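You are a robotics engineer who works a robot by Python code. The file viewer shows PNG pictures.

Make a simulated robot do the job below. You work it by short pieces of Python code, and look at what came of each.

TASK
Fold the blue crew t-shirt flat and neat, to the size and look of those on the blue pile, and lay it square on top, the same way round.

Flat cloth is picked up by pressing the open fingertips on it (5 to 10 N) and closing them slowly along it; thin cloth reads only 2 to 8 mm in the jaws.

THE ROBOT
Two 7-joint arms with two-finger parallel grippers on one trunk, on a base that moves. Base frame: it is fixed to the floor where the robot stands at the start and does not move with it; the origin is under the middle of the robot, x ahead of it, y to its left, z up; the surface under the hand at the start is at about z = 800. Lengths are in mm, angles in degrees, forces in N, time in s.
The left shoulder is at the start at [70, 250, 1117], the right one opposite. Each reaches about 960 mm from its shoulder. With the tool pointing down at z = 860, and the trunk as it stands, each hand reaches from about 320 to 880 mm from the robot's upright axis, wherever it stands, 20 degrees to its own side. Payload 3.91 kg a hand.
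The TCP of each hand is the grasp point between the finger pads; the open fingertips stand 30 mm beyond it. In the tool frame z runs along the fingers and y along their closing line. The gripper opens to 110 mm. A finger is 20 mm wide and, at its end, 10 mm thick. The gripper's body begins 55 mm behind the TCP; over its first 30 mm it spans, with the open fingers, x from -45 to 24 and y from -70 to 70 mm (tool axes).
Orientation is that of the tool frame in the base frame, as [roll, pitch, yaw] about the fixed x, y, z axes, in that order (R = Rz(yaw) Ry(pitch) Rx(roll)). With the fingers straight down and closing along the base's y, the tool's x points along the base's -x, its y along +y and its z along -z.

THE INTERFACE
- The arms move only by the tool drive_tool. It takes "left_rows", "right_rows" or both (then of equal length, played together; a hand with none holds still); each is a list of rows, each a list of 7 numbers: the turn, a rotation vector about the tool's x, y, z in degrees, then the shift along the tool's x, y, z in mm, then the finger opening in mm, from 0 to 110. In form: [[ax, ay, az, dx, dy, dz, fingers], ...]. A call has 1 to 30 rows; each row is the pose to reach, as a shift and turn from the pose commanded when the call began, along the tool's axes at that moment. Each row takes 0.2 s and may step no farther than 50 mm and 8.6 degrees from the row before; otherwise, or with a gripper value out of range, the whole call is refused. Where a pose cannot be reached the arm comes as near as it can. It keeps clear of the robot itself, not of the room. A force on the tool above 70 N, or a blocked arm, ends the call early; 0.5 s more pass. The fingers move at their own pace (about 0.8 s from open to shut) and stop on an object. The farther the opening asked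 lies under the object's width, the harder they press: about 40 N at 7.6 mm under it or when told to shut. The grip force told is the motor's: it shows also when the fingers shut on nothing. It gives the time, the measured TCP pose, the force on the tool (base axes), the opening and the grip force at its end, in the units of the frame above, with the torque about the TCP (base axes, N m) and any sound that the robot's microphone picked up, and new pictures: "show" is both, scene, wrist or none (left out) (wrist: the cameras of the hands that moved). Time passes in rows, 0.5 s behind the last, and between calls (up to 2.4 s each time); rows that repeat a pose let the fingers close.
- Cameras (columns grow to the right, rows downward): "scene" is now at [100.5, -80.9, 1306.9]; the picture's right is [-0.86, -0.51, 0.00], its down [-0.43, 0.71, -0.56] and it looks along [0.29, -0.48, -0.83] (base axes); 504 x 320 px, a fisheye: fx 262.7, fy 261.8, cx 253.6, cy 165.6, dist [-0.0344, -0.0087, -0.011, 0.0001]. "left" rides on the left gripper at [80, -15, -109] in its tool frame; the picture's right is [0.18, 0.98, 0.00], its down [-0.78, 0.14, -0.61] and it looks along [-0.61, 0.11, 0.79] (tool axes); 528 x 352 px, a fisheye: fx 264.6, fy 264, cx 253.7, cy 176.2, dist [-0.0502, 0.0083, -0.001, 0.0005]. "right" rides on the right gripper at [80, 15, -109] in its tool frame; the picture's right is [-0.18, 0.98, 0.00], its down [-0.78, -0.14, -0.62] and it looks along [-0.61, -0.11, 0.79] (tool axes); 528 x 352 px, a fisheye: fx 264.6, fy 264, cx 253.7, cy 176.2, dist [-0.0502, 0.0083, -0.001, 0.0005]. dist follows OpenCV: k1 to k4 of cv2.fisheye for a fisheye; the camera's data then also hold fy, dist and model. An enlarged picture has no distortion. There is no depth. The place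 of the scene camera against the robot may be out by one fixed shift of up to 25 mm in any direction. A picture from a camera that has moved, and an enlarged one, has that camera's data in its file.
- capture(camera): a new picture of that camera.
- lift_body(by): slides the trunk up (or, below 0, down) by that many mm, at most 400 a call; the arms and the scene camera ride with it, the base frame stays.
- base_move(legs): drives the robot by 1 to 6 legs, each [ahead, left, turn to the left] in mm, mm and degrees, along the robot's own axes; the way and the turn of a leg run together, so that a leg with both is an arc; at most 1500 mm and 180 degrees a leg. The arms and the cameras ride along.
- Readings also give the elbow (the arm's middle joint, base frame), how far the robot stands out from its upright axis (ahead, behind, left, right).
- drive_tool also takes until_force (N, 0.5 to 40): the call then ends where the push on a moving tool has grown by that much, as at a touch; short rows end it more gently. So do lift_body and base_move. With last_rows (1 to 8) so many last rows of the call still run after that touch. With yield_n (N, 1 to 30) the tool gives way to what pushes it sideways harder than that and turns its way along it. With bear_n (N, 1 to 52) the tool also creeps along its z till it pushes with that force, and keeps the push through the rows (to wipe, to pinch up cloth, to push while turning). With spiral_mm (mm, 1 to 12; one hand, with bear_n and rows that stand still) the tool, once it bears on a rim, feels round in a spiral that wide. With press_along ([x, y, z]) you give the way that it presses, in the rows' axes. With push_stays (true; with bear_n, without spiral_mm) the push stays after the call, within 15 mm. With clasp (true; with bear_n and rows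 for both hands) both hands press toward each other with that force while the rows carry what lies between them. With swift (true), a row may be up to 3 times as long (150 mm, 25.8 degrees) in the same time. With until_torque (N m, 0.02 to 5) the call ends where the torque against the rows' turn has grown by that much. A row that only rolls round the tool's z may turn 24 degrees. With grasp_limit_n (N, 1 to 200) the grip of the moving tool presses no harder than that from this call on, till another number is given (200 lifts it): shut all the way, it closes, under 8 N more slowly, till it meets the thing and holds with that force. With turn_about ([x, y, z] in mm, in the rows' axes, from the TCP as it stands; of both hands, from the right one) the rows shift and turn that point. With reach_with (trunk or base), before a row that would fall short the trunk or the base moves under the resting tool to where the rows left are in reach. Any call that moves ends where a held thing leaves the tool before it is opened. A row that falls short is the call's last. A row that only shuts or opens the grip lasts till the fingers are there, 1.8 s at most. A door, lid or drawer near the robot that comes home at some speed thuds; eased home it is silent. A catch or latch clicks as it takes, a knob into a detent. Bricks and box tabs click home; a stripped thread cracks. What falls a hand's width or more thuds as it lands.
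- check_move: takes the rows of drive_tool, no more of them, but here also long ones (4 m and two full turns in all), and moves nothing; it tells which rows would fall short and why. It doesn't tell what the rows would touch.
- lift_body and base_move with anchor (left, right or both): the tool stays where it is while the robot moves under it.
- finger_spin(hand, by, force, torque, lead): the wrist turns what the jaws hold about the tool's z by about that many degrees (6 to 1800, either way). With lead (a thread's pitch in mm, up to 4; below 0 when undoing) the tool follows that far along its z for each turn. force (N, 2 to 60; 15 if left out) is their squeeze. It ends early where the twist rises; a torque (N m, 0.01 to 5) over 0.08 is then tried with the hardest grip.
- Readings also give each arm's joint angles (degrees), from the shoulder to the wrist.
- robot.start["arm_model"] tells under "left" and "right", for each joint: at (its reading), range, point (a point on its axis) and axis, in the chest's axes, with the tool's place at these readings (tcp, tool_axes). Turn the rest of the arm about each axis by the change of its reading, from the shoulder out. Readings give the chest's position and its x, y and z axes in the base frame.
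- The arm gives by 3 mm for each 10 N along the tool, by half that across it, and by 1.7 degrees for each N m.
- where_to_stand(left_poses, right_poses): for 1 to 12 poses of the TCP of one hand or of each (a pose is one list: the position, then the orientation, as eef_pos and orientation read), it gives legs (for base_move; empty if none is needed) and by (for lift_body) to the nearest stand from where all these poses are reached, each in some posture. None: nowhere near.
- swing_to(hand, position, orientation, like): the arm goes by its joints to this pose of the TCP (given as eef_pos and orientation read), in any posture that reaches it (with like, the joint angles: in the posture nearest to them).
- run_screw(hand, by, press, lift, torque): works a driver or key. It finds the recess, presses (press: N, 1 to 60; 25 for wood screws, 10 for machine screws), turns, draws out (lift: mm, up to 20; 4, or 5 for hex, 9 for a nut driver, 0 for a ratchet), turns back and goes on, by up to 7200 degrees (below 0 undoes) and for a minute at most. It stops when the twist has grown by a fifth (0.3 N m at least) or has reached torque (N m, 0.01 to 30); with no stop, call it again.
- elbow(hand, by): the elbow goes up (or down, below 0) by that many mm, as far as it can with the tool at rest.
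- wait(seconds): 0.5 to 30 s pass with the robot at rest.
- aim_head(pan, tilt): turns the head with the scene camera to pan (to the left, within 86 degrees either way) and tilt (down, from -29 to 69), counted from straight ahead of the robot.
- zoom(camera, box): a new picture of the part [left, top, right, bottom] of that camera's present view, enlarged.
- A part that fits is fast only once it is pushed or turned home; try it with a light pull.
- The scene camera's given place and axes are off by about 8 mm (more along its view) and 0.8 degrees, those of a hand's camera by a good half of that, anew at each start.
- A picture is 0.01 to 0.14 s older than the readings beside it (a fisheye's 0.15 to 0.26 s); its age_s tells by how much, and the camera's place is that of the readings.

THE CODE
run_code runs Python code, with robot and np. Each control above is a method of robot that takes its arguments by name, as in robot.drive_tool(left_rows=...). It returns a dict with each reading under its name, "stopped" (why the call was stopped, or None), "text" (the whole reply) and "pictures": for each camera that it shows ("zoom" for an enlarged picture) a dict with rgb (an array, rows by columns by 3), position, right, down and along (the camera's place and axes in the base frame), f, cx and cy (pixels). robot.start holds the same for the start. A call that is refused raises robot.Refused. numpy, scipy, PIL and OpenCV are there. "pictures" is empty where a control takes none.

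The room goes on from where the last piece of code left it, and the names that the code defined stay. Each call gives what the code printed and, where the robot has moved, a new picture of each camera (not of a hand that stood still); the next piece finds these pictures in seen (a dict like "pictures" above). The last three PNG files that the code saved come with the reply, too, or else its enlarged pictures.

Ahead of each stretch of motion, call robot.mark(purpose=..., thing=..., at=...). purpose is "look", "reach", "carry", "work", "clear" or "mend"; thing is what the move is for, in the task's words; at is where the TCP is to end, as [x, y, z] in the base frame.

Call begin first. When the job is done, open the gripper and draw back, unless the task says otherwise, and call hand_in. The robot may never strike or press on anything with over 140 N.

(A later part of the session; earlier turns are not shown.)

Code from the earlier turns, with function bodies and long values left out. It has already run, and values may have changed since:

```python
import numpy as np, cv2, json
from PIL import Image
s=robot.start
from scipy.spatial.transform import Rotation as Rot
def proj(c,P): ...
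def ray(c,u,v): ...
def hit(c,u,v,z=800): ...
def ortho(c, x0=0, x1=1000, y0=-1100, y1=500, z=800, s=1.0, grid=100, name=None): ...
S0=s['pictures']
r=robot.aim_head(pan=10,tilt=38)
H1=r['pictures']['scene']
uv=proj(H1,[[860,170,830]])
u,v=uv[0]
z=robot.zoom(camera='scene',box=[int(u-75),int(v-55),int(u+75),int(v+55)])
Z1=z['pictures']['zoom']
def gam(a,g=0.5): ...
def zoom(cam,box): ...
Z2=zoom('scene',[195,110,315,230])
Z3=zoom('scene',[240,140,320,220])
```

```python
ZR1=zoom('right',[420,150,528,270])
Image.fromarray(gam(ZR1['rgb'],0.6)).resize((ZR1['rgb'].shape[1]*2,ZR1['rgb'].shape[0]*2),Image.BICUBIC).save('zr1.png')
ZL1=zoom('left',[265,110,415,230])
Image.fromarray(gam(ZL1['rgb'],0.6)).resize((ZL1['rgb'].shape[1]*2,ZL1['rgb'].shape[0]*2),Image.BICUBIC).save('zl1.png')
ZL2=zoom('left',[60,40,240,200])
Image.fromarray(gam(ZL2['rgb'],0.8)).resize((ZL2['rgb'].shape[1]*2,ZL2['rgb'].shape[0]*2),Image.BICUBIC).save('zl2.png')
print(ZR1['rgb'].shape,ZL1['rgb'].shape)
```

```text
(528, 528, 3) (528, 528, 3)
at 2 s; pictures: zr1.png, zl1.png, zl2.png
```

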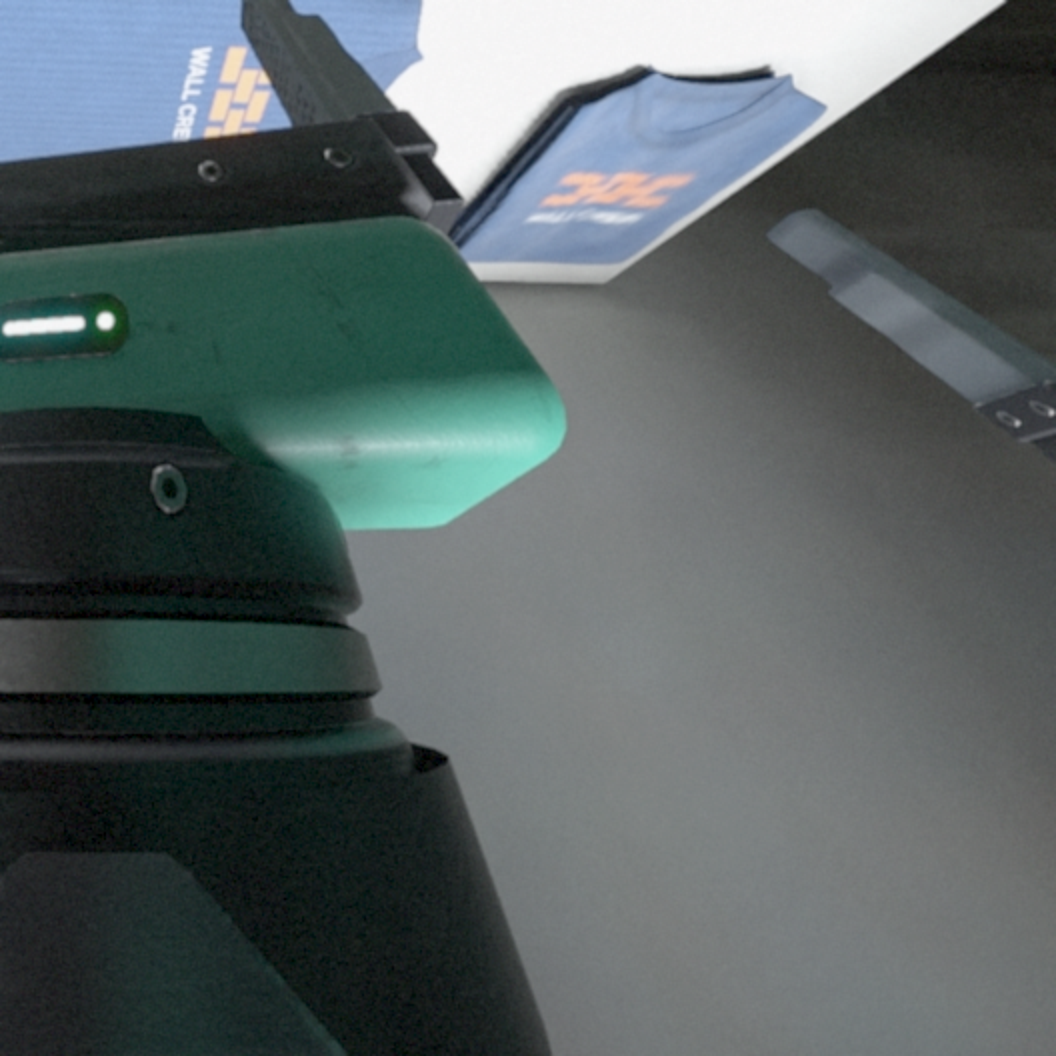

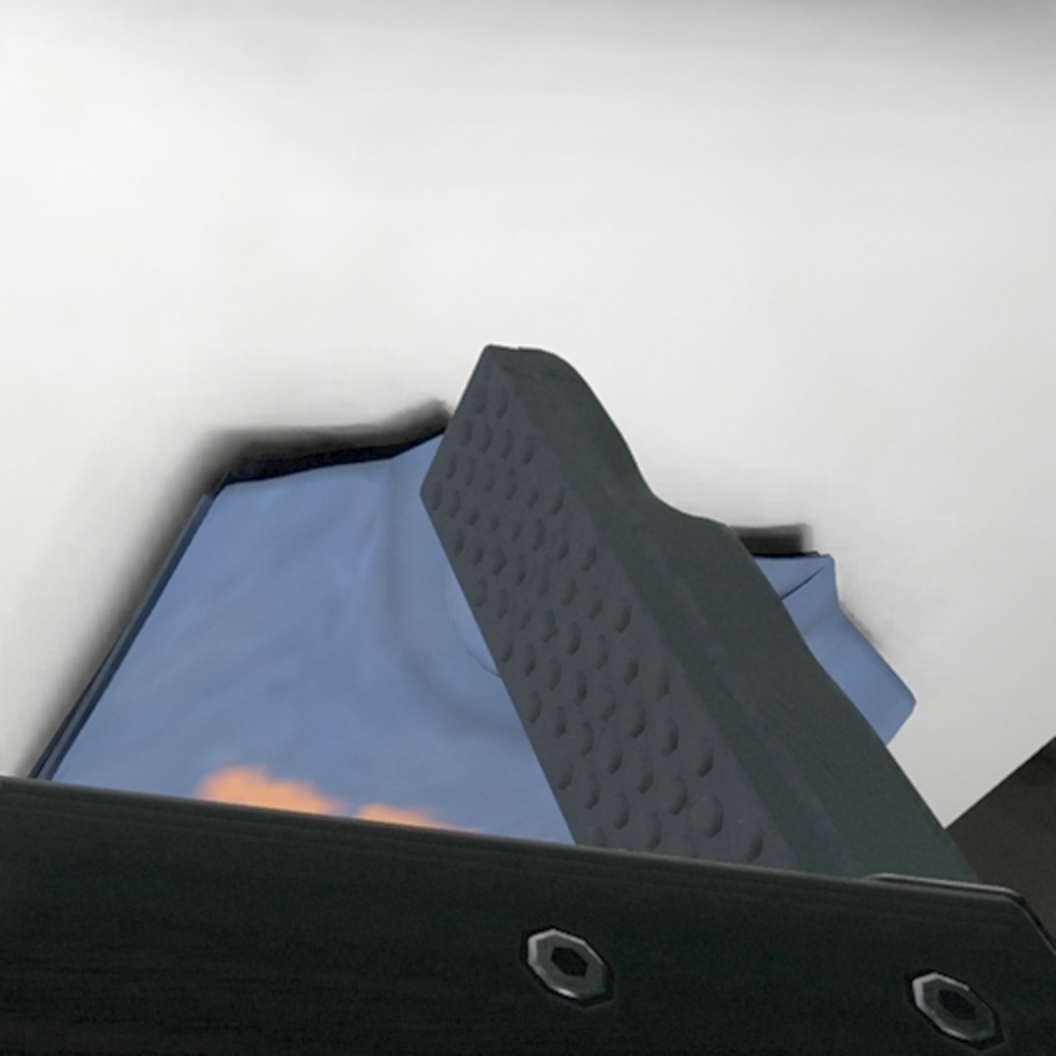

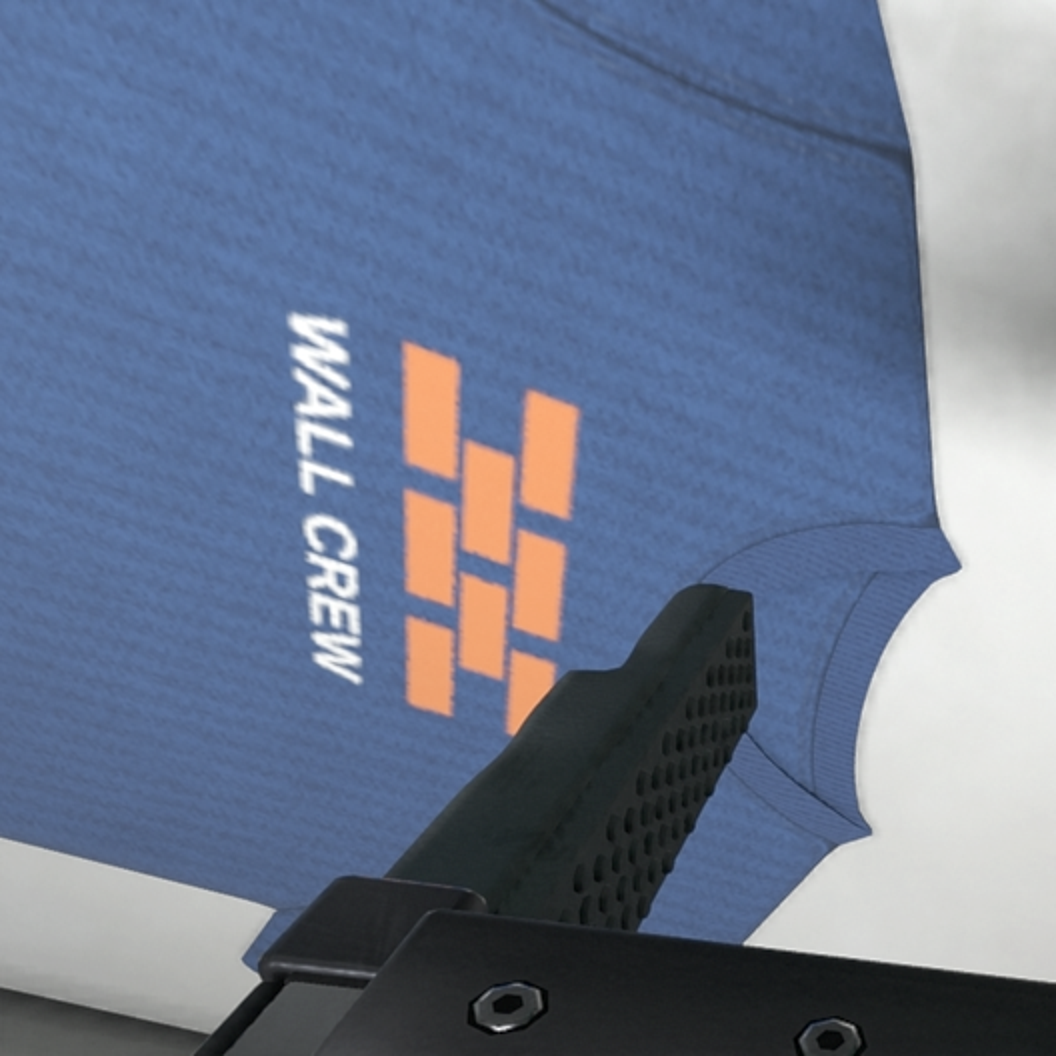

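```python
from scipy.optimize import least_squares
def px(p,k): return ((p[0]+0.5)/k-0.5,(p[1]+0.5)/k-0.5)
obs=[] # (camera dict, cam id, name, u, v, sigma)
def add(c,cid,k,sig,**pts):
    for n,p in pts.items(): obs.append((c,cid,n,*px(p,k),sig))
add(S0['right'],'right',3,0.5,hemN=(256,228),pitN=(943,205),slN2=(918,122),slN1=(1165,26),shN=(1256,322),colN=(1260,490),tNR=(114,77))
add(S0['left'],'left',3,0.5,colN=(650,307),colF=(580,505),shN=(629,58),tNL=(1470,301))
add(S0['scene'],'scene',3,0.6,hemN=(966,229),hemF=(675,92),pitF=(416,218),slF2=(414,199),slF1=(310,230),colF=(265,427),colN=(321,520),shN=(447,577),pitN=(695,435),tFR=(672,50))
add(H1,'scene',3,0.6,tFL=(701,353),tNL=(332,743),colF=(1066,586),colN=(1046,701),pitN=(1315,922),pitF=(1287,552),slF2=(1294,528),slF1=(1200,466),hemF=(1499,615),shN=(1086,842))
add(Z2,'scene',2.5,1.2,tFL=(409,99),pColR=(698,997),pColL=(208,861),pShR=(981,928),pShL=(72,700),pFL=(497,198),pFR=(1191,335))
add(ZR1,'right',2,1.0,tFL=(606,283),pColL=(791,75),pShL=(827,106),pFL=(625,264),colN=(423,58),pShR=(581,105))
add(ZL1,'left',2,1.5,pColL=(833,555),pShL=(916,704),pShR=(213,497))
add(ZL2,'left',2,1.0,colN=(962,568),colF=(873,834),shN=(913,165),pitF=(274,910),slF2=(243,959))
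names=sorted({o[2] for o in obs}); cids=['scene','left','right']
def corr(c,e):
    A=np.stack([c['right'],c['down'],c['along']],1)
    A2=A@Rot.from_rotvec(np.radians(e[3:6])).as_matrix()
    d=dict(c); d['right'],d['down'],d['along']=A2.T
    d['position']=np.asarray(c['position'])+A@e[:3]+(e[6:9] if len(e)>6 else 0)
    return d
def unpack(x):
    E={'scene':x[:9],'left':x[9:15],'right':x[15:21]}; zt=x[21]
    P={n:x[22+3*i:25+3*i] for i,n in enumerate(names)}
    return E,zt,P
def res(x):
    E,zt,P=unpack(x); r=[]
    for c,cid,n,u,v,sg in obs:
        r+=list((proj(corr(c,E[cid]),P[n])-[u,v])/sg)
    r+=list(E['scene'][:3]/5)+list(E['scene'][3:6]/0.6)+list(E['scene'][6:]/14)
    for k in ['left','right']: r+=list(E[k][:3]/3.5)+list(E[k][3:6]/0.4)
    r.append((zt-800)/3)
    for n in names:
        if n[0]=='t': r.append((P[n][2]-zt)/0.5)
        elif n[:2] in('pC','pS','pF'): r.append((P[n][2]-P['pShL'][2])/3)
        else: r.append((P[n][2]-zt-2)/0.7)
    return np.array(r)
x0=np.zeros(22+3*len(names)); x0[21]=800
for i,n in enumerate(names):
    o=[o for o in obs if o[2]==n][0]; x0[22+3*i:25+3*i]=hit(o[0],o[3],o[4],825 if n[:2] in('pC','pS','pF') else 800)
sol=least_squares(res,x0,loss='soft_l1'); E,zt,P=unpack(sol.x)
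np.set_printoptions(precision=1,suppress=True,linewidth=160)
print(E,zt,np.sqrt(np.mean(res(sol.x)**2)))
d=P['tNL']-P['tNR']; ang=np.degrees(np.arctan2(d[0],d[1])); print('ang',ang,np.linalg.norm(d))
d=P['tFL']-P['tFR']; print(np.degrees(np.arctan2(d[0],d[1])))
TH=-12.0
U=np.array([np.cos(np.radians(TH)),np.sin(np.radians(TH)),0]); V=np.array([-U[1],U[0],0]); Zv=np.array([0,0,1.])
def T(p): p=np.asarray(p,float); return np.array([p@U,p@V,p[2]])
def B(u,v,z): return u*U+v*V+z*Zv
for n in names: print(n,P[n],T(P[n]))
rr=res(sol.x)
for i,o in enumerate(obs):
    if np.abs(rr[2*i:2*i+2]).max()>1.5: print(o[1:3],rr[2*i:2*i+2])
```

```text
{'scene': array([-8.9,  3.4, -3.8,  0.2,  0.1, -0.3, -2.7, 11.3, -3.4]), 'left': array([-3.4, -0.4,  2.3,  0.3,  0.2,  0.1]), 'right': array([ 1.6,  0.8, -8.8,  0.4, -0.1, -0.1])} 799.1536507466834 0.7721107049574455
ang 12.442109961702261 1370.4373868261696
12.326658759187982
colF [ 739.3 -172.8  801.3] [759.1 -15.3 801.3]
colN [ 589.  -140.1  801.1] [605.3 -14.6 801.1]
hemF [ 753.2 -898.7  801.1] [ 923.6 -722.5  801.1]
hemN [ 272.5 -786.6  801.2] [ 430.1 -712.7  801.2]
pColL [659.9 240.4 823. ] [595.5 372.4 823. ]
pColR [625.2  97.6 831.9] [591.2 225.4 831.9]
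pFL [1012.2  234.6  836.2] [941.3 440.  836.2]
pFR [969.7 -25.5 831.9] [953.8 176.6 831.9]
pShL [709.4 296.5 831.9] [632.2 437.5 831.9]
pShR [664.6  27.4 831.5] [644.4 164.9 831.5]
pitF [ 848.6 -492.8  801.2] [ 932.5 -305.6  801.2]
pitN [ 358.9 -382.8  801.3] [ 430.7 -299.8  801.3]
shN [ 448.1 -169.2  800.8] [473.5 -72.4 800.8]
slF1 [1005.2 -411.   801.1] [1068.7 -193.1  801.1]
slF2 [ 891.6 -522.1  801.2] [ 980.6 -325.3  801.2]
slN1 [ 256.7 -240.1  801.2] [ 301.  -181.5  801.2]
slN2 [ 310.4 -390.8  801.2] [ 384.8 -317.7  801.2]
tFL [1152.9  304.9  799.2] [1064.3  537.9  799.2]
tFR [  859.6 -1037.    799.2] [1056.5 -835.6  799.2]
tNL [413.5 466.  799.2] [307.6 541.8 799.2]
tNR [ 118.2 -872.3  799.2] [ 297.  -828.6  799.2]
('left', 'colF') [-0.1  1.9]
('left', 'shN') [1.1 3.6]
('scene', 'slF1') [-2.   0.1]
('scene', 'tFL') [-0.   1.5]
('scene', 'tNL') [0.3 1.8]
('scene', 'pitF') [ 0.2 -2.1]
('scene', 'slF1') [1.6 0.3]
('left', 'pShR') [ 0.3 -2.5]
at 2 s; pictures: none, as the robot has not moved
```

```python
Z4=zoom('scene',[90,220,230,320])
Image.fromarray(gam(Z4['rgb'],0.4)).resize((1008,1008),Image.BICUBIC).save('z4.png')
robot.mark(purpose="look",thing="floor at the table",at=[492,-90,1117])
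r=robot.aim_head(pan=-8,tilt=69)
H2=r['pictures']['scene']; print(H2['position'])
Image.fromarray(gam(H2['rgb'],0.45)).resize((1512,960),Image.BICUBIC).save('h2.png')
ZR2=zoom('right',[300,0,460,80])
Image.fromarray(gam(ZR2['rgb'],0.45)).resize((1056,1056),Image.BICUBIC).save('zr2.png')
```

```text
[ 121.8  -11.9 1288.6]
at 3 s; pictures: scene, z4.png, h2.png, zr2.png
```

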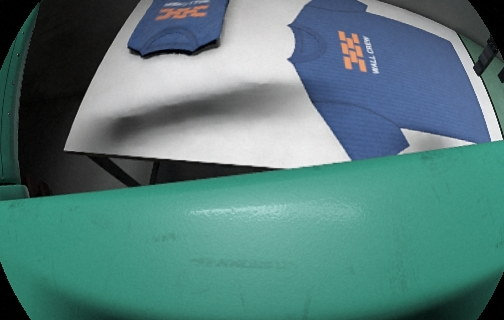

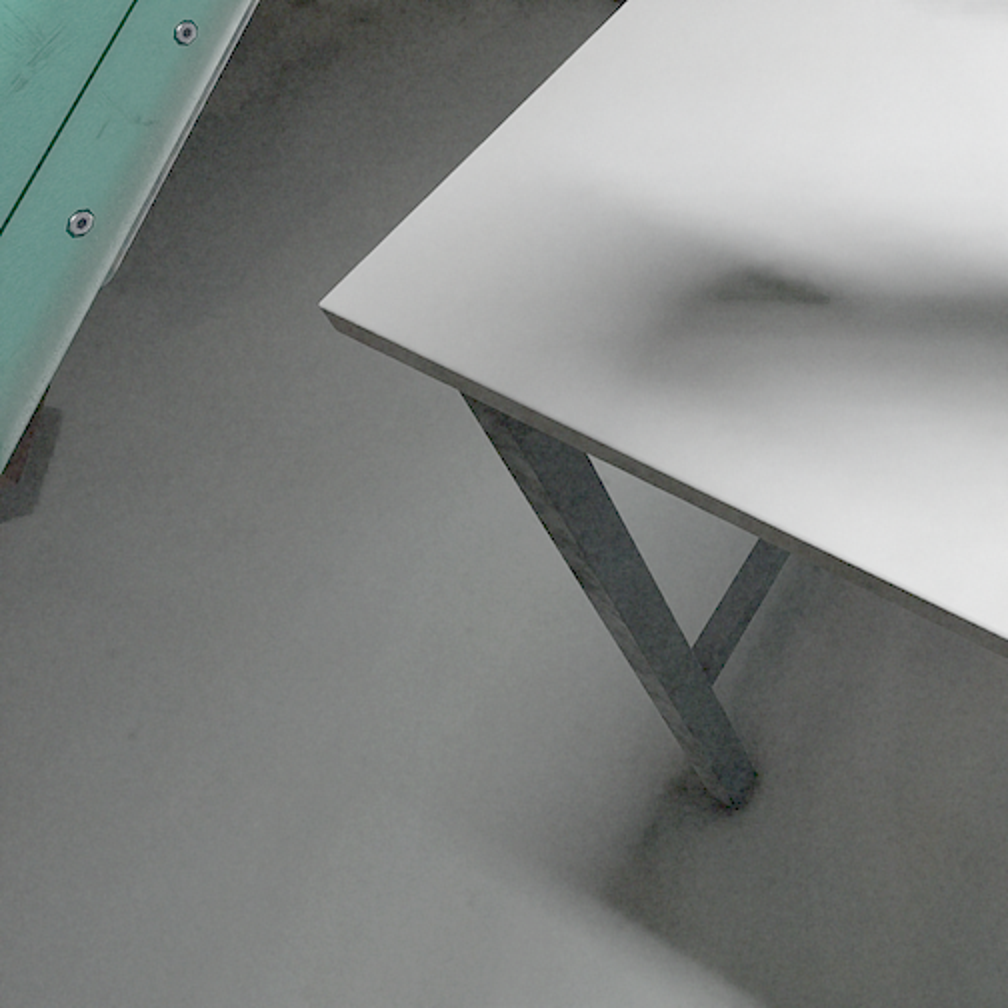

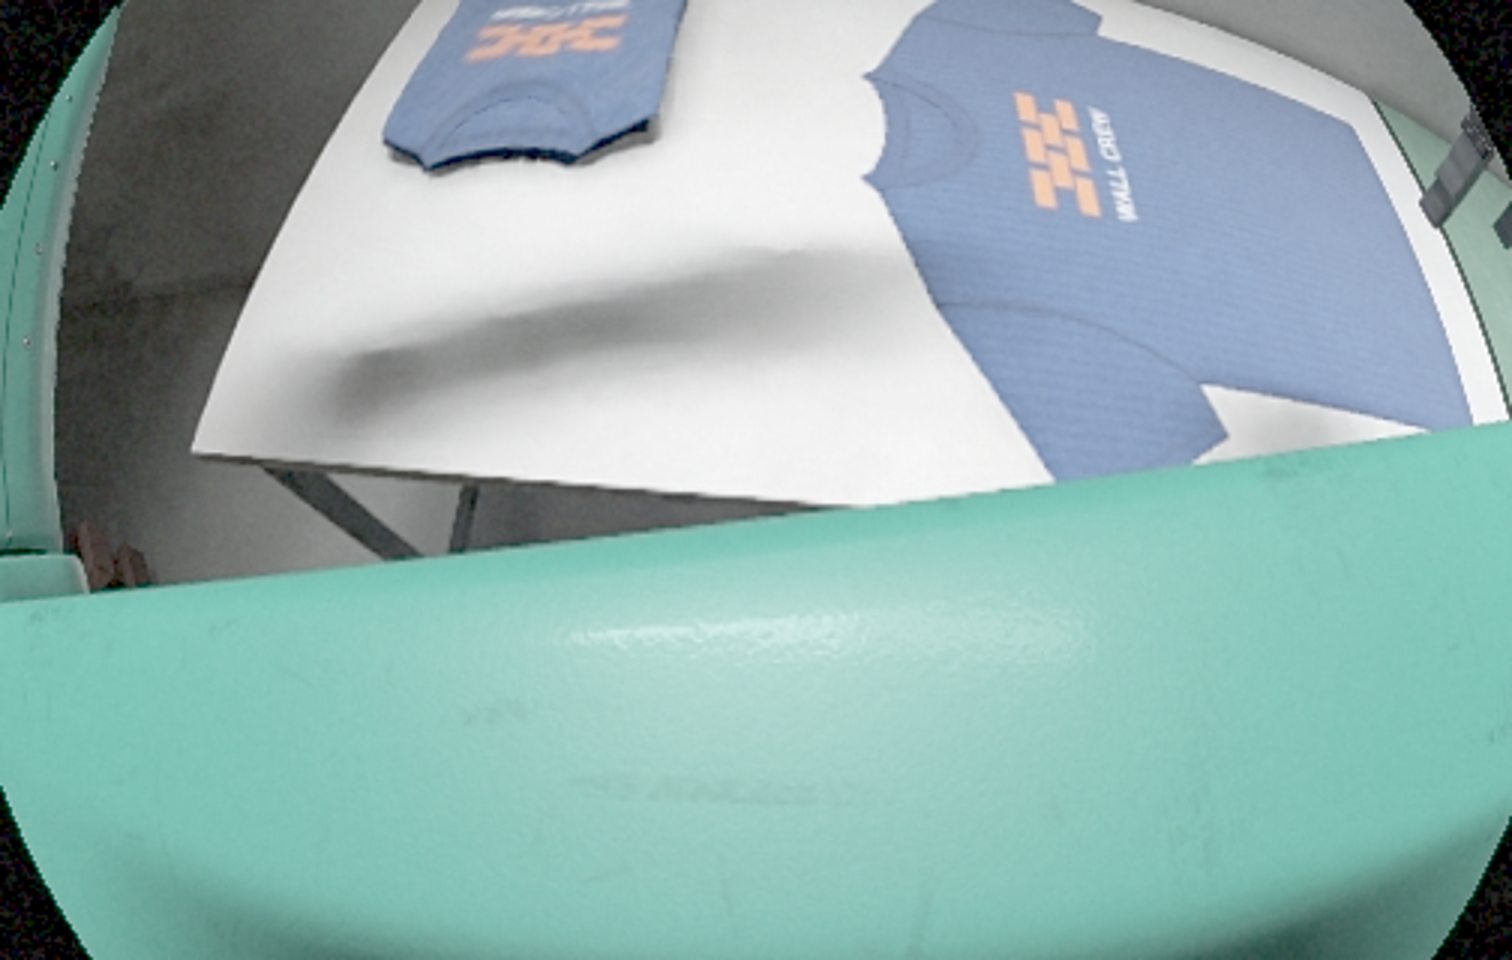

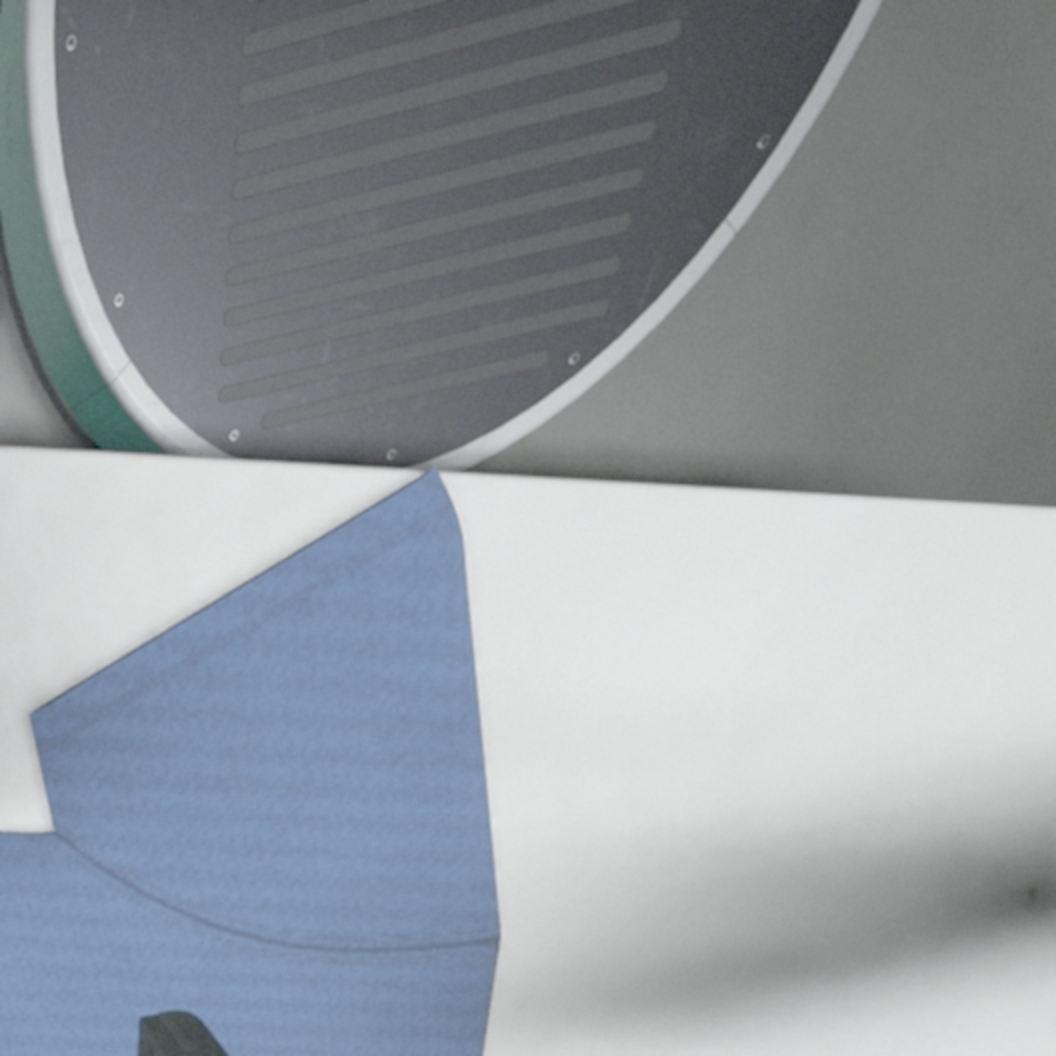

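```python
rim=[(28,20),(32,120),(50,245),(110,385),(160,448),(500,462),(620,365),(735,230),(820,110),(882,5)]
for z in (150,200,250,300,350):
    q=np.array([hit(ZR2,*px(p,2),z) for p in rim]); print(z,np.hypot(q[:,0],q[:,1]))
print('top of picture on deck',[hit(ZR2,*px(p,2),220) for p in [(100,0),(400,0),(800,0)]])
c=corr(Z4,E['scene'])
for p in [(735,808),(757,778)]: print('foot',T(hit(c,*px(p,2),0)))
print('shadow etc',T(hit(c,*px((20,515),2),0)))
ZR3=zoom('right',[250,0,528,40])
Image.fromarray(gam(ZR3['rgb'],0.45)).resize((1056,1056),Image.BICUBIC).save('zr3.png')
ZR4=zoom('right',[40,0,330,40])
Image.fromarray(gam(ZR4['rgb'],0.45)).resize((1056,1056),Image.BICUBIC).save('zr4.png')
```

```text
150 [268.1 264.7 265.1 267.8 275.2 331.8 343.1 352.4 363.4 371.5]
200 [275.9 274.8 277.1 279.4 284.6 317.2 320.6 323.2 329.8 335. ]
250 [284.4 285.3 289.1 291.2 294.4 304.8 300.2 295.6 297.4 299.4]
300 [293.6 296.2 301.2 303.1 304.5 294.7 282.3 270.1 266.6 265.1]
350 [303.4 307.4 313.4 315.  315.1 287.3 267.3 247.4 238.1 232.6]
top of picture on deck [array([ -18.3, -228.8,  220. ]), array([ 18.3, -22.5, 220. ]), array([ 67., 253., 220.])]
foot [333.8 505.7   0. ]
foot [359.2 500.8   0. ]
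shadow etc [ 260.5 1332.7    0. ]
at 3 s; pictures: zr3.png, zr4.png
```

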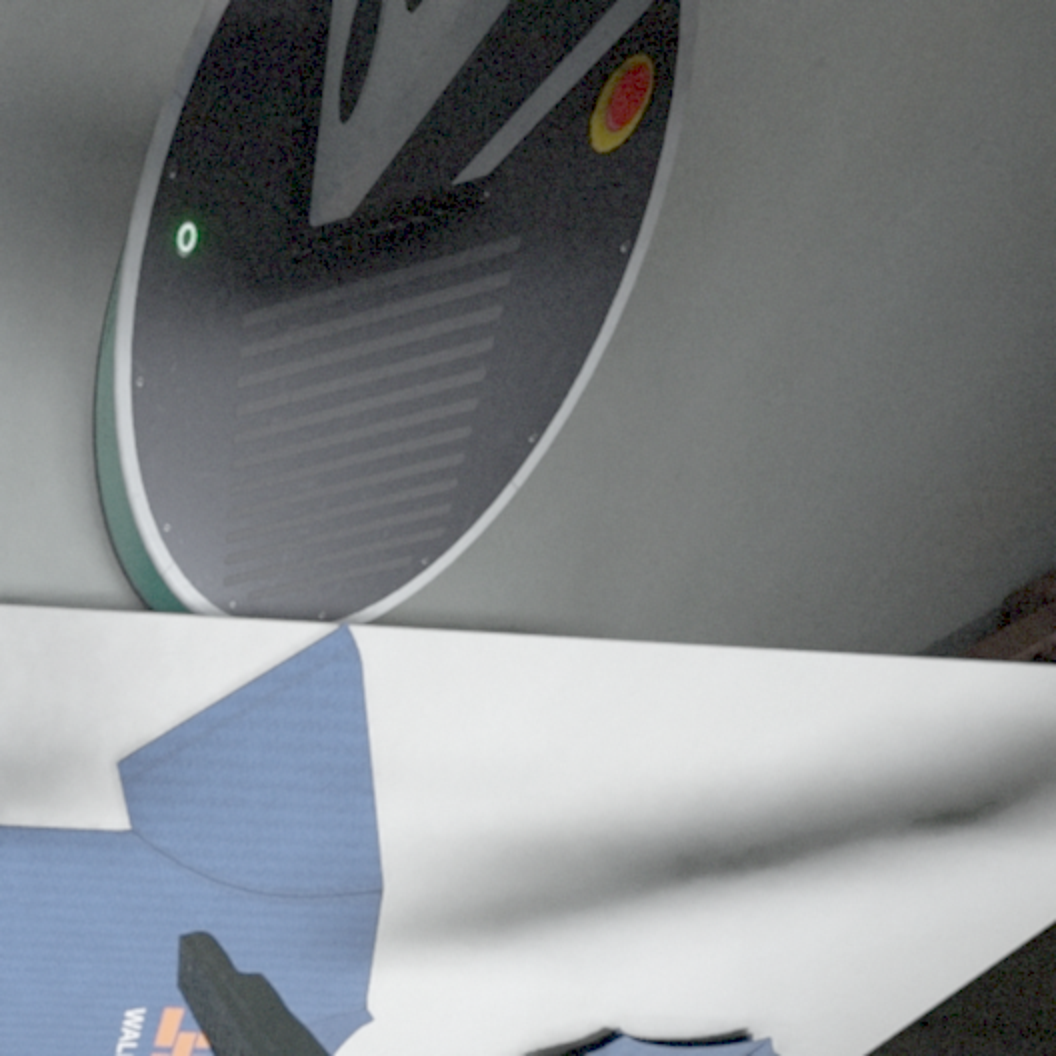

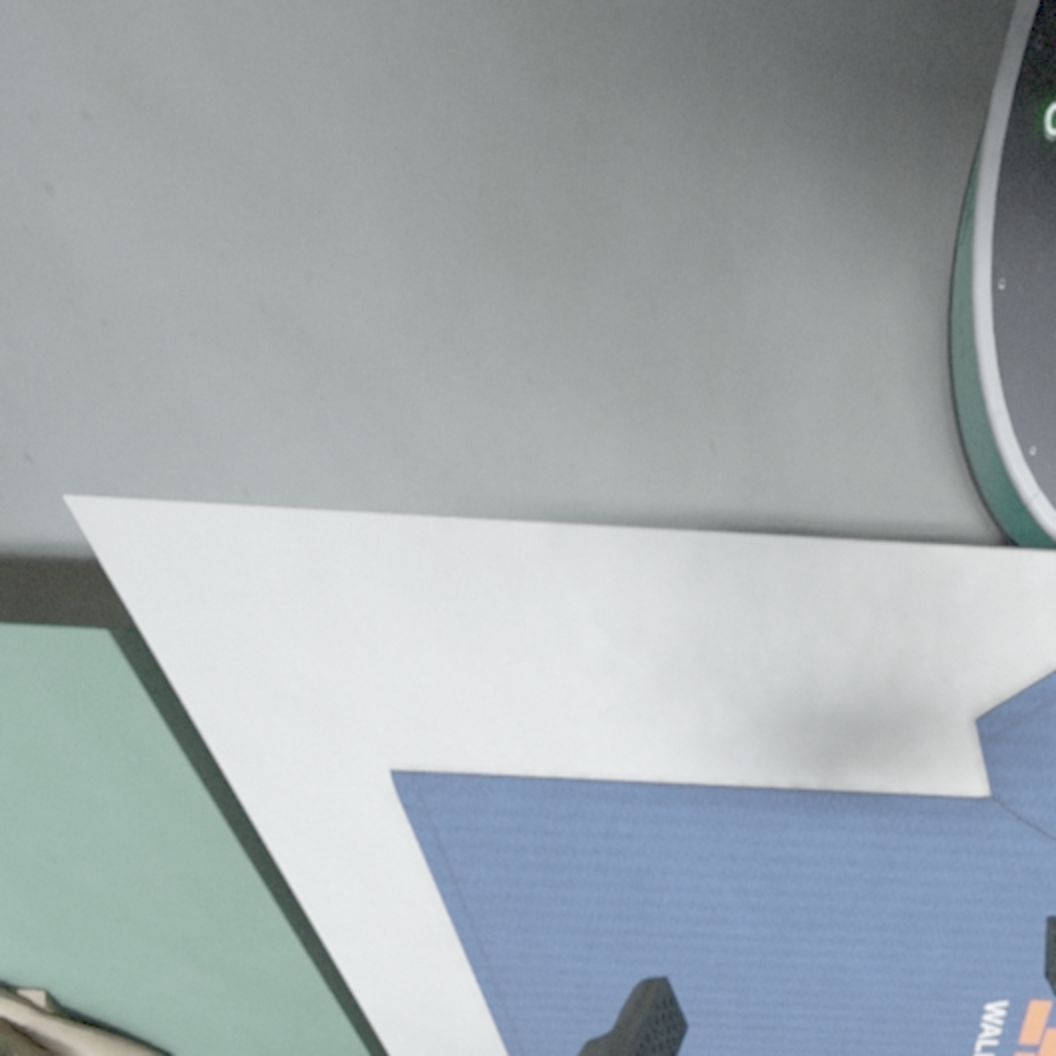

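```python
TH=-12.4
U=np.array([np.cos(np.radians(TH)),np.sin(np.radians(TH)),0]); V=np.array([-U[1],U[0],0])
RT=np.stack([U,V,Zv],1)   # table -> base
for n in names: print(n,T(P[n]))
robot.mark(purpose="look",thing="blue crew t-shirt",at=[492,-90,1117])
r=robot.aim_head(pan=-8,tilt=48); last=r
H3=r['pictures']['scene']; print(H3['position'])
Z5=zoom('scene',[180,200,480,320])
Image.fromarray(gam(Z5['rgb'],0.45)).resize((1008,1008),Image.BICUBIC).save('z5.png')
Image.fromarray(gam(H3['rgb'],0.45)).resize((1512,960),Image.BICUBIC).save('h3.png')
AM=robot.start['arm_model']
def fk(h,q,full=False):
    m=AM[h]; R=np.eye(3); t=np.zeros(3); pts=[]; axs=[]
    for i in range(7):
        a=np.array(m['axis'][i]); a=a/np.linalg.norm(a); p=np.array(m['point'][i])
        pts.append(R@p+t); axs.append(R@a)
        Ri=Rot.from_rotvec(a*np.radians(q[i]-m['at'][i])).as_matrix()
        t=R@(p-Ri@p)+t; R=R@Ri
    pos=R@np.array(m['tcp'])+t; Rt=R@np.array(m['tool_axes']).T
    return (pos,Rt,np.array(pts),np.array(axs)) if full else (pos,Rt)
for h in AM:
    p,R,pts,axs=fk(h,AM[h]['at'],True)
    print(h,np.linalg.norm(pts[3]-pts[1]),np.linalg.norm(pts[5]-pts[3]),np.linalg.norm(p-pts[5]))
```

```text
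colF [759.1 -10.  801.3]
colN [605.4 -10.4 801.1]
hemF [ 928.6 -716.   801.1]
hemN [ 435.  -709.7  801.2]
pColL [592.9 376.5 823. ]
pColR [589.6 229.5 831.9]
pFL [938.2 446.5 836.2]
pFR [952.5 183.3 831.9]
pShL [629.1 442.  831.9]
pShR [643.2 169.4 831.5]
pitF [ 934.6 -299.1  801.2]
pitN [ 432.8 -296.8  801.3]
shN [474.  -69.1 800.8]
slF1 [1070.  -185.6  801.1]
slF2 [ 982.9 -318.4  801.2]
slN1 [ 302.3 -179.3  801.2]
slN2 [ 387.1 -315.   801.2]
tFL [1060.5  545.4  799.2]
tFR [1062.3 -828.2  799.2]
tNL [303.8 543.9 799.2]
tNR [ 302.8 -826.5  799.2]
[ 155.1  -16.6 1319.9]
left 400.50871401256677 370.60675924758846 190.00686829691185
right 400.4311676181064 370.47396669671673 190.00002631578766
at 4 s; pictures: scene, z5.png, h3.png
```

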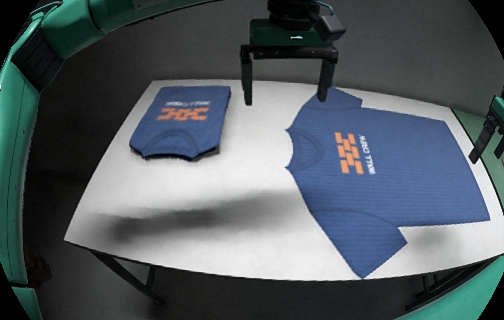

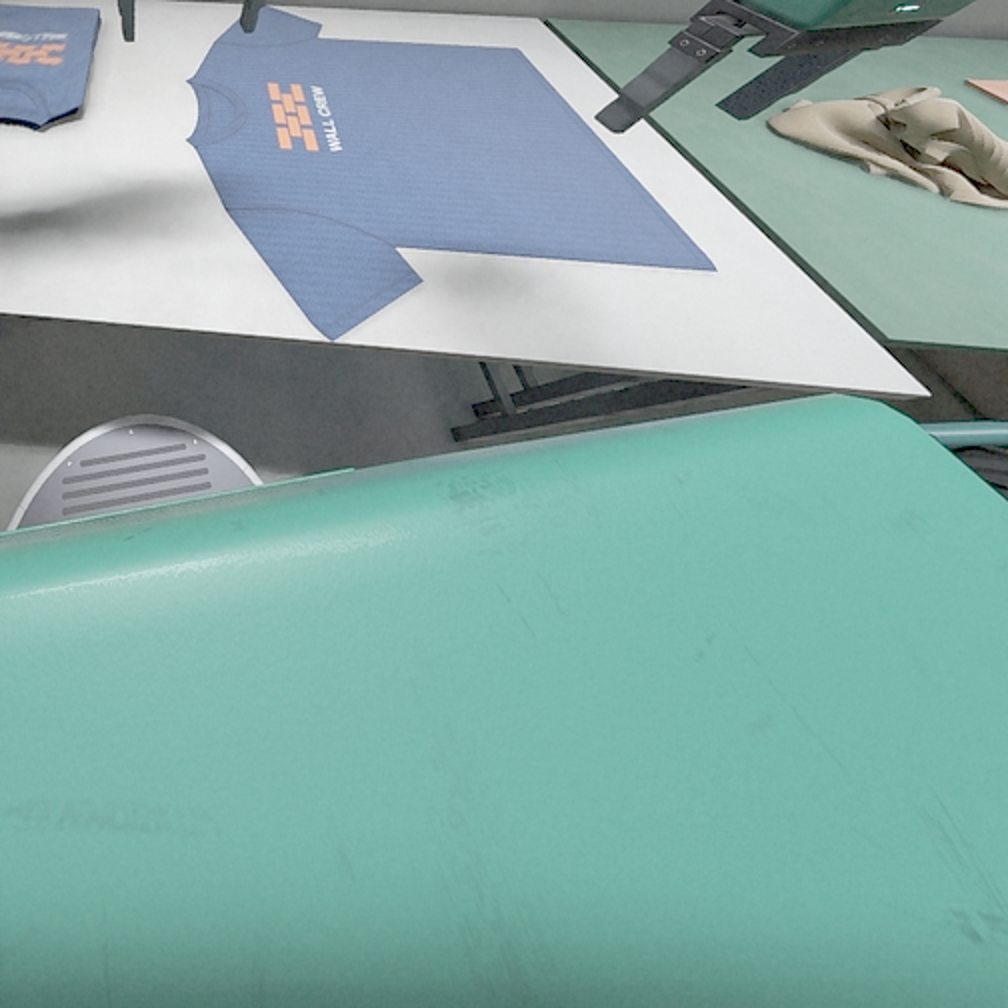

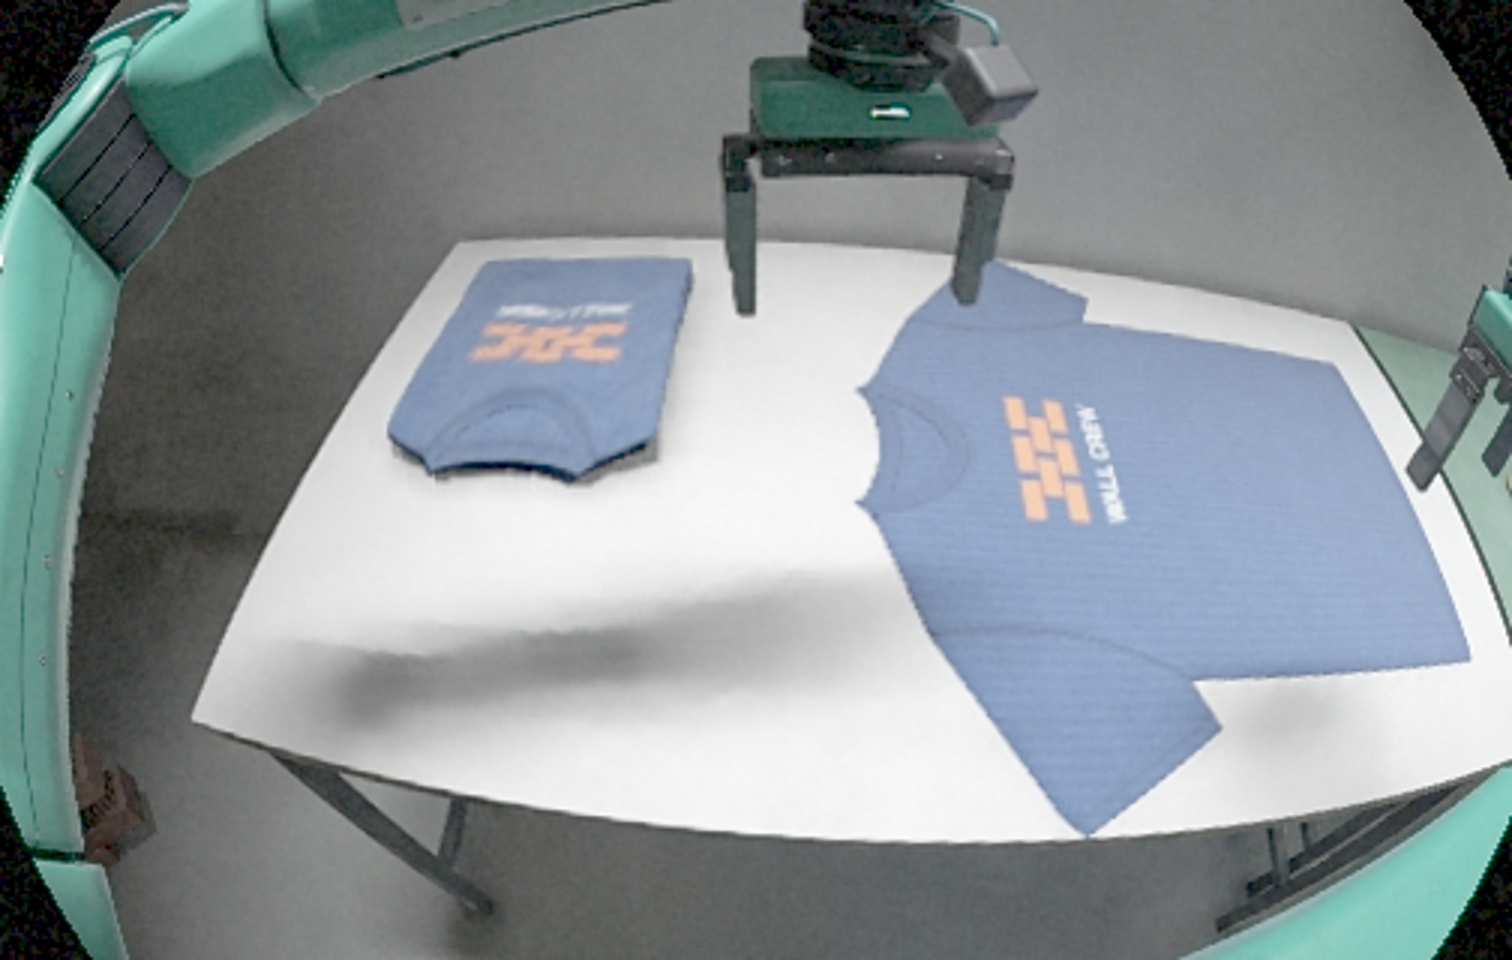

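```python
R0=np.diag([-1.,1,-1])   # fingers down, closing along v, in table axes
def Rz(a): return Rot.from_euler('z',a,degrees=True).as_matrix()
def ori(yaw=0,lean=(0,0)):
    # lean: gripper body leans toward (u,v) by that many degrees
    lu,lv=lean
    return Rot.from_rotvec(np.radians([-lv,lu,0])).as_matrix()@Rz(yaw)@R0
def tip2tcp(p,R): return np.asarray(p,float)-30*R[:,2]
def ik(h,p,R,q0,it=200,pref=True):
    q=np.array(q0,float); rg=np.array(AM[h]['range']); mid=rg.mean(1); half=(rg[:,1]-rg[:,0])/2
    for i in range(it):
        pp,RR,pts,axs=fk(h,q,True)
        e=np.r_[p-pp,200*Rot.from_matrix(R@RR.T).as_rotvec()]
        J=np.vstack([np.cross(axs,pp-pts).T,200*axs.T])*np.pi/180
        Ji=J.T@np.linalg.inv(J@J.T+0.02*np.eye(6))
        dq=Ji@e
        if pref and i<it-15:
            g=-((q-mid)/half)**5*6
            dq+=(np.eye(7)-np.linalg.pinv(J)@J)@g
        q=np.clip(q+dq*min(1,8/(np.abs(dq).max()+1e-9)),rg[:,0]+2,rg[:,1]-2)
    pp,RR=fk(h,q); return q,np.linalg.norm(p-pp),np.degrees(np.linalg.norm(Rot.from_matrix(R@RR.T).as_rotvec()))
def segd(a,b,c,d):
    t=np.linspace(0,1,12)[:,None]; A=a+(b-a)*t; C=c+(d-c)*t
    return np.linalg.norm(A[:,None]-C[None],axis=2).min()
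def caps(h,q):
    p,R,pts,_=fk(h,q,True)
    return [(pts[1],pts[3],62),(pts[3],pts[5],52),(pts[5],p-70*R[:,2],50),(p-75*R[:,2]-55*R[:,1],p-75*R[:,2]+55*R[:,1],35),(p-109*R[:,2],p-109*R[:,2]+85*R[:,0],28),(p-60*R[:,2],p+30*R[:,2],18)]
def clearance(ql,qr):
    return min(segd(a,b,c,d)-r1-r2 for a,b,r1 in caps('left',ql) for c,d,r2 in caps('right',qr))
def chestclear(h,q):
    m=1e9
    for a,b,r in caps(h,q)[1:]:
        for t in np.linspace(0,1,8):
            x=a+(b-a)*t
            for lo,hi in [([-200,-170,-300],[145,170,115]),([-20,-90,100],[190,90,300])]:
                m=min(m,np.linalg.norm(x-np.clip(x,lo,hi))-r)
    return m
def trial(stand,seq,q=None,it=40,verbose=True):
    ur,vr,hd,zc=stand; Rc=Rz(hd); pc=np.array([ur,vr,zc])
    q=dict(q or {h:np.array(AM[h]['at']) for h in AM})
    for k,(nm,L,Rr) in enumerate(seq):
        out=[]
        for h,(p,R) in (('left',L),('right',Rr)):
            q[h],e,ea=ik(h,Rc.T@(tip2tcp(p,R)-pc),Rc.T@R,q[h],it=it*3 if k==0 else it)
            out.append(f"{h[0]} {np.round(q[h]).astype(int)} e{e:.0f}/{ea:.0f} ch{chestclear(h,q[h]):.0f}")
        if verbose: print(nm,*out,'clr %.0f'%clearance(q['left'],q['right']),sep=' | ')
    return q
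def line(c,ang,half,z,lean=(0,0),yl=0,yr=0):
    d=Rz(ang)@np.array([1.,0,0]); c=np.array([c[0],c[1],z])
    return (c+half*d,ori(ang+yl,lean)),(c-half*d,ori(ang+yr,lean))
def seqH1(vc,uf):
    sq=[('pick',*line((683,-367),0,214,802))]
    for t in (0.25,0.5,0.75,1):
        sq.append((f'rot{t}',*line((683+(uf-340-683)*t**2,-367+(vc+367)*t),90*t,214,802+370*min(1,t*1.6),lean=(25*t*t,0))))
    for t in (0.33,0.66,1):
        sq.append((f'lay{t}',*line((uf-340+320*t,vc),90,214,1150-340*t,lean=(30,0))))
    return sq
for st,vc,uf in [((110,-380,-15,1170),-370,760),((130,-400,-10,1170),-380,800)]:
    print(st); qq=trial(st,seqH1(vc,uf))
```

```text
(110, -380, -15, 1170)
pick | l [  80   23  -95   53  -92   78 -134] e0/0 ch313 | r [-64 145  61 128  77 -56 115] e291/40 ch199 | clr 283
rot0.25 | l [  93   38  -95   73  -85   88 -108] e0/0 ch347 | r [-64 145  72 126 101 -67  69] e138/22 ch172 | clr 293
rot0.5 | l [ 112   50 -100   90  -71  101  -80] e0/0 ch357 | r [-59 145  82 120 124 -83  29] e49/9 ch150 | clr 302
rot0.75 | l [ 127   62 -102  109  -54  110  -46] e0/0 ch281 | r [-50 145  79 114 138 -93  -4] e21/4 ch135 | clr 289
rot1 | l [129  74 -92 134 -30 110  -1] e0/0 ch120 | r [-50 145  76 114 146 -97 -29] e12/2 ch131 | clr 280
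lay0.33 | l [ 108   72 -100  124  -54  104  -20] e0/0 ch221 | r [-64 145  69 100 133 -94 -37] e74/11 ch268 | clr 342
lay0.66 | l [  94   64 -103  104  -66   98  -35] e0/0 ch321 | r [-64 145  58  84 132 -86 -51] e190/23 ch321 | clr 376
lay1 | l [  82   50 -103   76  -71   93  -51] e0/0 ch369 | r [-64 145  51  68 134 -79 -62] e345/36 ch322 | clr 376
(130, -400, -10, 1170)
pick | l [  80   19  -96   54  -93   78 -134] e0/0 ch305 | r [-64 145  61 130  75 -57 122] e279/40 ch186 | clr 253
rot0.25 | l [  93   33  -96   72  -85   88 -109] e0/0 ch338 | r [-64 145  72 130 100 -67  76] e120/20 ch147 | clr 275
rot0.5 | l [ 111   45 -100   87  -70  100  -83] e0/0 ch347 | r [-56 145  80 124 125 -81  34] e29/6 ch128 | clr 284
rot0.75 | l [ 126   56 -104  105  -54  108  -51] e0/0 ch293 | r [-45 145  74 116 140 -91  -3] e4/1 ch121 | clr 269
rot1 | l [129  68 -97 128 -34 109  -9] e0/0 ch143 | r [-45 145  70 114 148 -95 -30] e1/0 ch135 | clr 266
lay0.33 | l [ 110   64 -105  117  -54  103  -26] e0/0 ch248 | r [-64 145  67 100 134 -94 -37] e51/8 ch275 | clr 317
lay0.66 | l [  96   54 -107   96  -65   98  -40] e0/0 ch350 | r [-64 145  56  82 133 -86 -51] e167/20 ch322 | clr 376
lay1 | l [  83   40 -105   65  -70   95  -57] e0/0 ch350 | r [-64 145  48  65 137 -79 -63] e325/34 ch323 | clr 376
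at 4 s; pictures: none, as the robot has not moved
```

```python
qi={'left':np.array([90,30,-95,70,-80,85,-110.]),'right':np.array([80,70,-85,120,110,-85,85.])}
for st,vc,uf in [((110,-380,-15,1170),-370,760),((130,-400,-10,1170),-380,800)]:
    print(st); qq=trial(st,seqH1(vc,uf),qi)
def seqPile(yl,yr):
    sq=[]
    for nm,v,z,lv in [('hang',160,1340,0),('a',300,1210,-10),('rev',440,1080,-20),('b',310,960,-30),('end',185,850,-30)]:
        sq.append((nm,(np.array([928,v,z]),ori(yl,(0,lv))),(np.array([655,v,z]),ori(yr,(0,lv)))))
    return sq
for st in [(150,220,-20,1250),(200,180,-15,1250),(230,170,-10,1270),(200,180,-30,1250)]:
    print(st); trial(st,seqPile(0,90),qq)
```

```text
(110, -380, -15, 1170)
pick | l [  80   23  -95   53  -92   78 -134] e0/0 ch313 | r [  76    2 -102  110   73  -83   96] e0/0 ch88 | clr 144
rot0.25 | l [  93   38  -95   73  -86   88 -108] e0/0 ch347 | r [ 95  15 -95 122  94 -84  69] e0/0 ch128 | clr 228
rot0.5 | l [ 112   50 -100   90  -71  101  -80] e0/0 ch357 | r [111  26 -87 120 118 -92  34] e0/0 ch131 | clr 264
rot0.75 | l [ 127   62 -102  109  -54  110  -46] e0/0 ch281 | r [ 118   32  -87  114  132 -101    4] e0/0 ch126 | clr 263
rot1 | l [129  74 -92 134 -30 110  -1] e0/0 ch120 | r [ 116   34  -88  114  141 -105  -19] e0/0 ch124 | clr 265
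lay0.33 | l [ 108   72 -100  124  -54  104  -20] e0/0 ch221 | r [ 104   26 -100   99  127 -101  -32] e0/0 ch257 | clr 265
lay0.66 | l [  94   64 -103  104  -66   98  -35] e0/0 ch321 | r [  93   15 -103   75  117 -101  -46] e0/0 ch301 | clr 265
lay1 | l [  82   50 -103   76  -71   93  -51] e0/0 ch369 | r [  78   -7  -99   25  101 -105  -73] e0/0 ch256 | clr 265
(130, -400, -10, 1170)
pick | l [  80   19  -96   54  -93   78 -134] e0/0 ch305 | r [  76    4 -103  114   72  -83  103] e0/0 ch71 | clr 139
rot0.25 | l [  93   33  -96   72  -85   88 -109] e0/0 ch338 | r [ 96  17 -95 127  94 -84  77] e0/0 ch104 | clr 224
rot0.5 | l [ 111   45 -100   87  -70  100  -83] e0/0 ch347 | r [111  30 -86 124 119 -92  40] e0/0 ch118 | clr 264
rot0.75 | l [ 126   56 -104  105  -54  108  -51] e0/0 ch293 | r [ 117   36  -86  116  133 -101    8] e0/0 ch119 | clr 263
rot1 | l [129  68 -97 128 -34 109  -9] e0/0 ch143 | r [ 116   37  -88  114  141 -105  -16] e0/0 ch134 | clr 265
lay0.33 | l [ 110   64 -105  117  -54  103  -26] e0/0 ch248 | r [ 104   30  -99   99  127 -101  -31] e0/0 ch266 | clr 265
lay0.66 | l [  96   54 -107   96  -65   98  -40] e0/0 ch350 | r [  92   20 -103   75  116 -101  -45] e0/0 ch310 | clr 265
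lay1 | l [  83   40 -105   65  -70   95  -57] e0/0 ch350 | r [  78   -2  -98   26  102 -105  -71] e0/0 ch263 | clr 265
(150, 220, -20, 1250)
hang | l [ 117   11 -102   31  -70  110 -140] e0/0 ch264 | r [ 124    1  -88   73  123 -101  -33] e0/0 ch187 | clr 52
a | l [ 114   34 -109   64  -77  103 -134] e0/0 ch322 | r [111 -10 -86  76 114 -85 -22] e0/0 ch193 | clr 74
rev | l [ 106   48 -112   75  -91   98 -136] e0/0 ch363 | r [ 94 -21 -89  68 100 -72 -18] e45/4 ch200 | clr 51
b | l [  93   28 -113   63  -95   96 -126] e0/0 ch328 | r [ 77  -2 -90  87  89 -61 -24] e0/0 ch231 | clr 74
end | l [  78    5 -108   30 -100   93 -131] e0/0 ch275 | r [ 65  13 -89  89  84 -60 -39] e0/0 ch257 | clr 74
(200, 180, -15, 1250)
hang | l [ 121   16 -104   49  -64  106 -132] e0/0 ch270 | r [ 126    5  -85   84  125 -100  -21] e0/0 ch167 | clr 74
a | l [ 117   35 -109   74  -75  101 -130] e0/0 ch323 | r [112  -8 -86  85 114 -83 -10] e0/0 ch172 | clr 74
rev | l [ 108   49 -112   84  -91   98 -134] e0/0 ch365 | r [ 96 -21 -89  75  98 -70  -7] e24/2 ch188 | clr 58
b | l [  95   29 -114   74  -95   96 -121] e0/0 ch330 | r [ 78   1 -93  97  83 -58 -10] e0/0 ch186 | clr 74
end | l [  81    9 -111   50  -98   93 -121] e0/0 ch287 | r [ 65  17 -94 101  76 -56 -24] e0/0 ch219 | clr 74
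(230, 170, -10, 1270)
hang | l [ 121   14 -103   55  -63  103 -129] e0/0 ch267 | r [125  10 -85  94 126 -97 -12] e0/0 ch141 | clr 74
a | l [ 115   32 -108   78  -74   99 -128] e0/0 ch316 | r [111  -3 -87  94 112 -80  -2] e0/0 ch150 | clr 74
rev | l [ 106   45 -112   86  -91   95 -132] e0/0 ch357 | r [ 94 -19 -91  83  94 -68   2] e0/0 ch180 | clr 74
b | l [  93   24 -115   75  -96   95 -119] e0/0 ch321 | r [ 77   5 -96 104  76 -56   0] e0/0 ch169 | clr 74
end | l [  79    4 -111   51 -100   92 -120] e0/0 ch275 | r [ 63  23 -96 107  69 -53 -15] e0/0 ch193 | clr 74
(200, 180, -30, 1250)
hang | l [ 128   40 -108   69  -66  107 -122] e0/0 ch325 | r [ 126  -11  -83   72  125 -100  -32] e0/0 ch139 | clr 74
a | l [ 123   59 -111   88  -79  107 -124] e0/0 ch373 | r [116 -21 -85  74 118 -82 -22] e26/2 ch144 | clr 62
rev | l [ 110   75 -109   96  -98  105 -132] e0/0 ch402 | r [ 99 -21 -90  70 104 -68 -15] e183/15 ch190 | clr 100
b | l [  95   54 -113   89  -99   99 -115] e0/0 ch374 | r [ 77 -16 -94  85  88 -60 -22] e0/0 ch154 | clr 74
end | l [  82   34 -111   71  -99   93 -110] e0/0 ch338 | r [ 64   0 -94  88  81 -60 -35] e0/0 ch190 | clr 74
at 4 s; pictures: none, as the robot has not moved
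```

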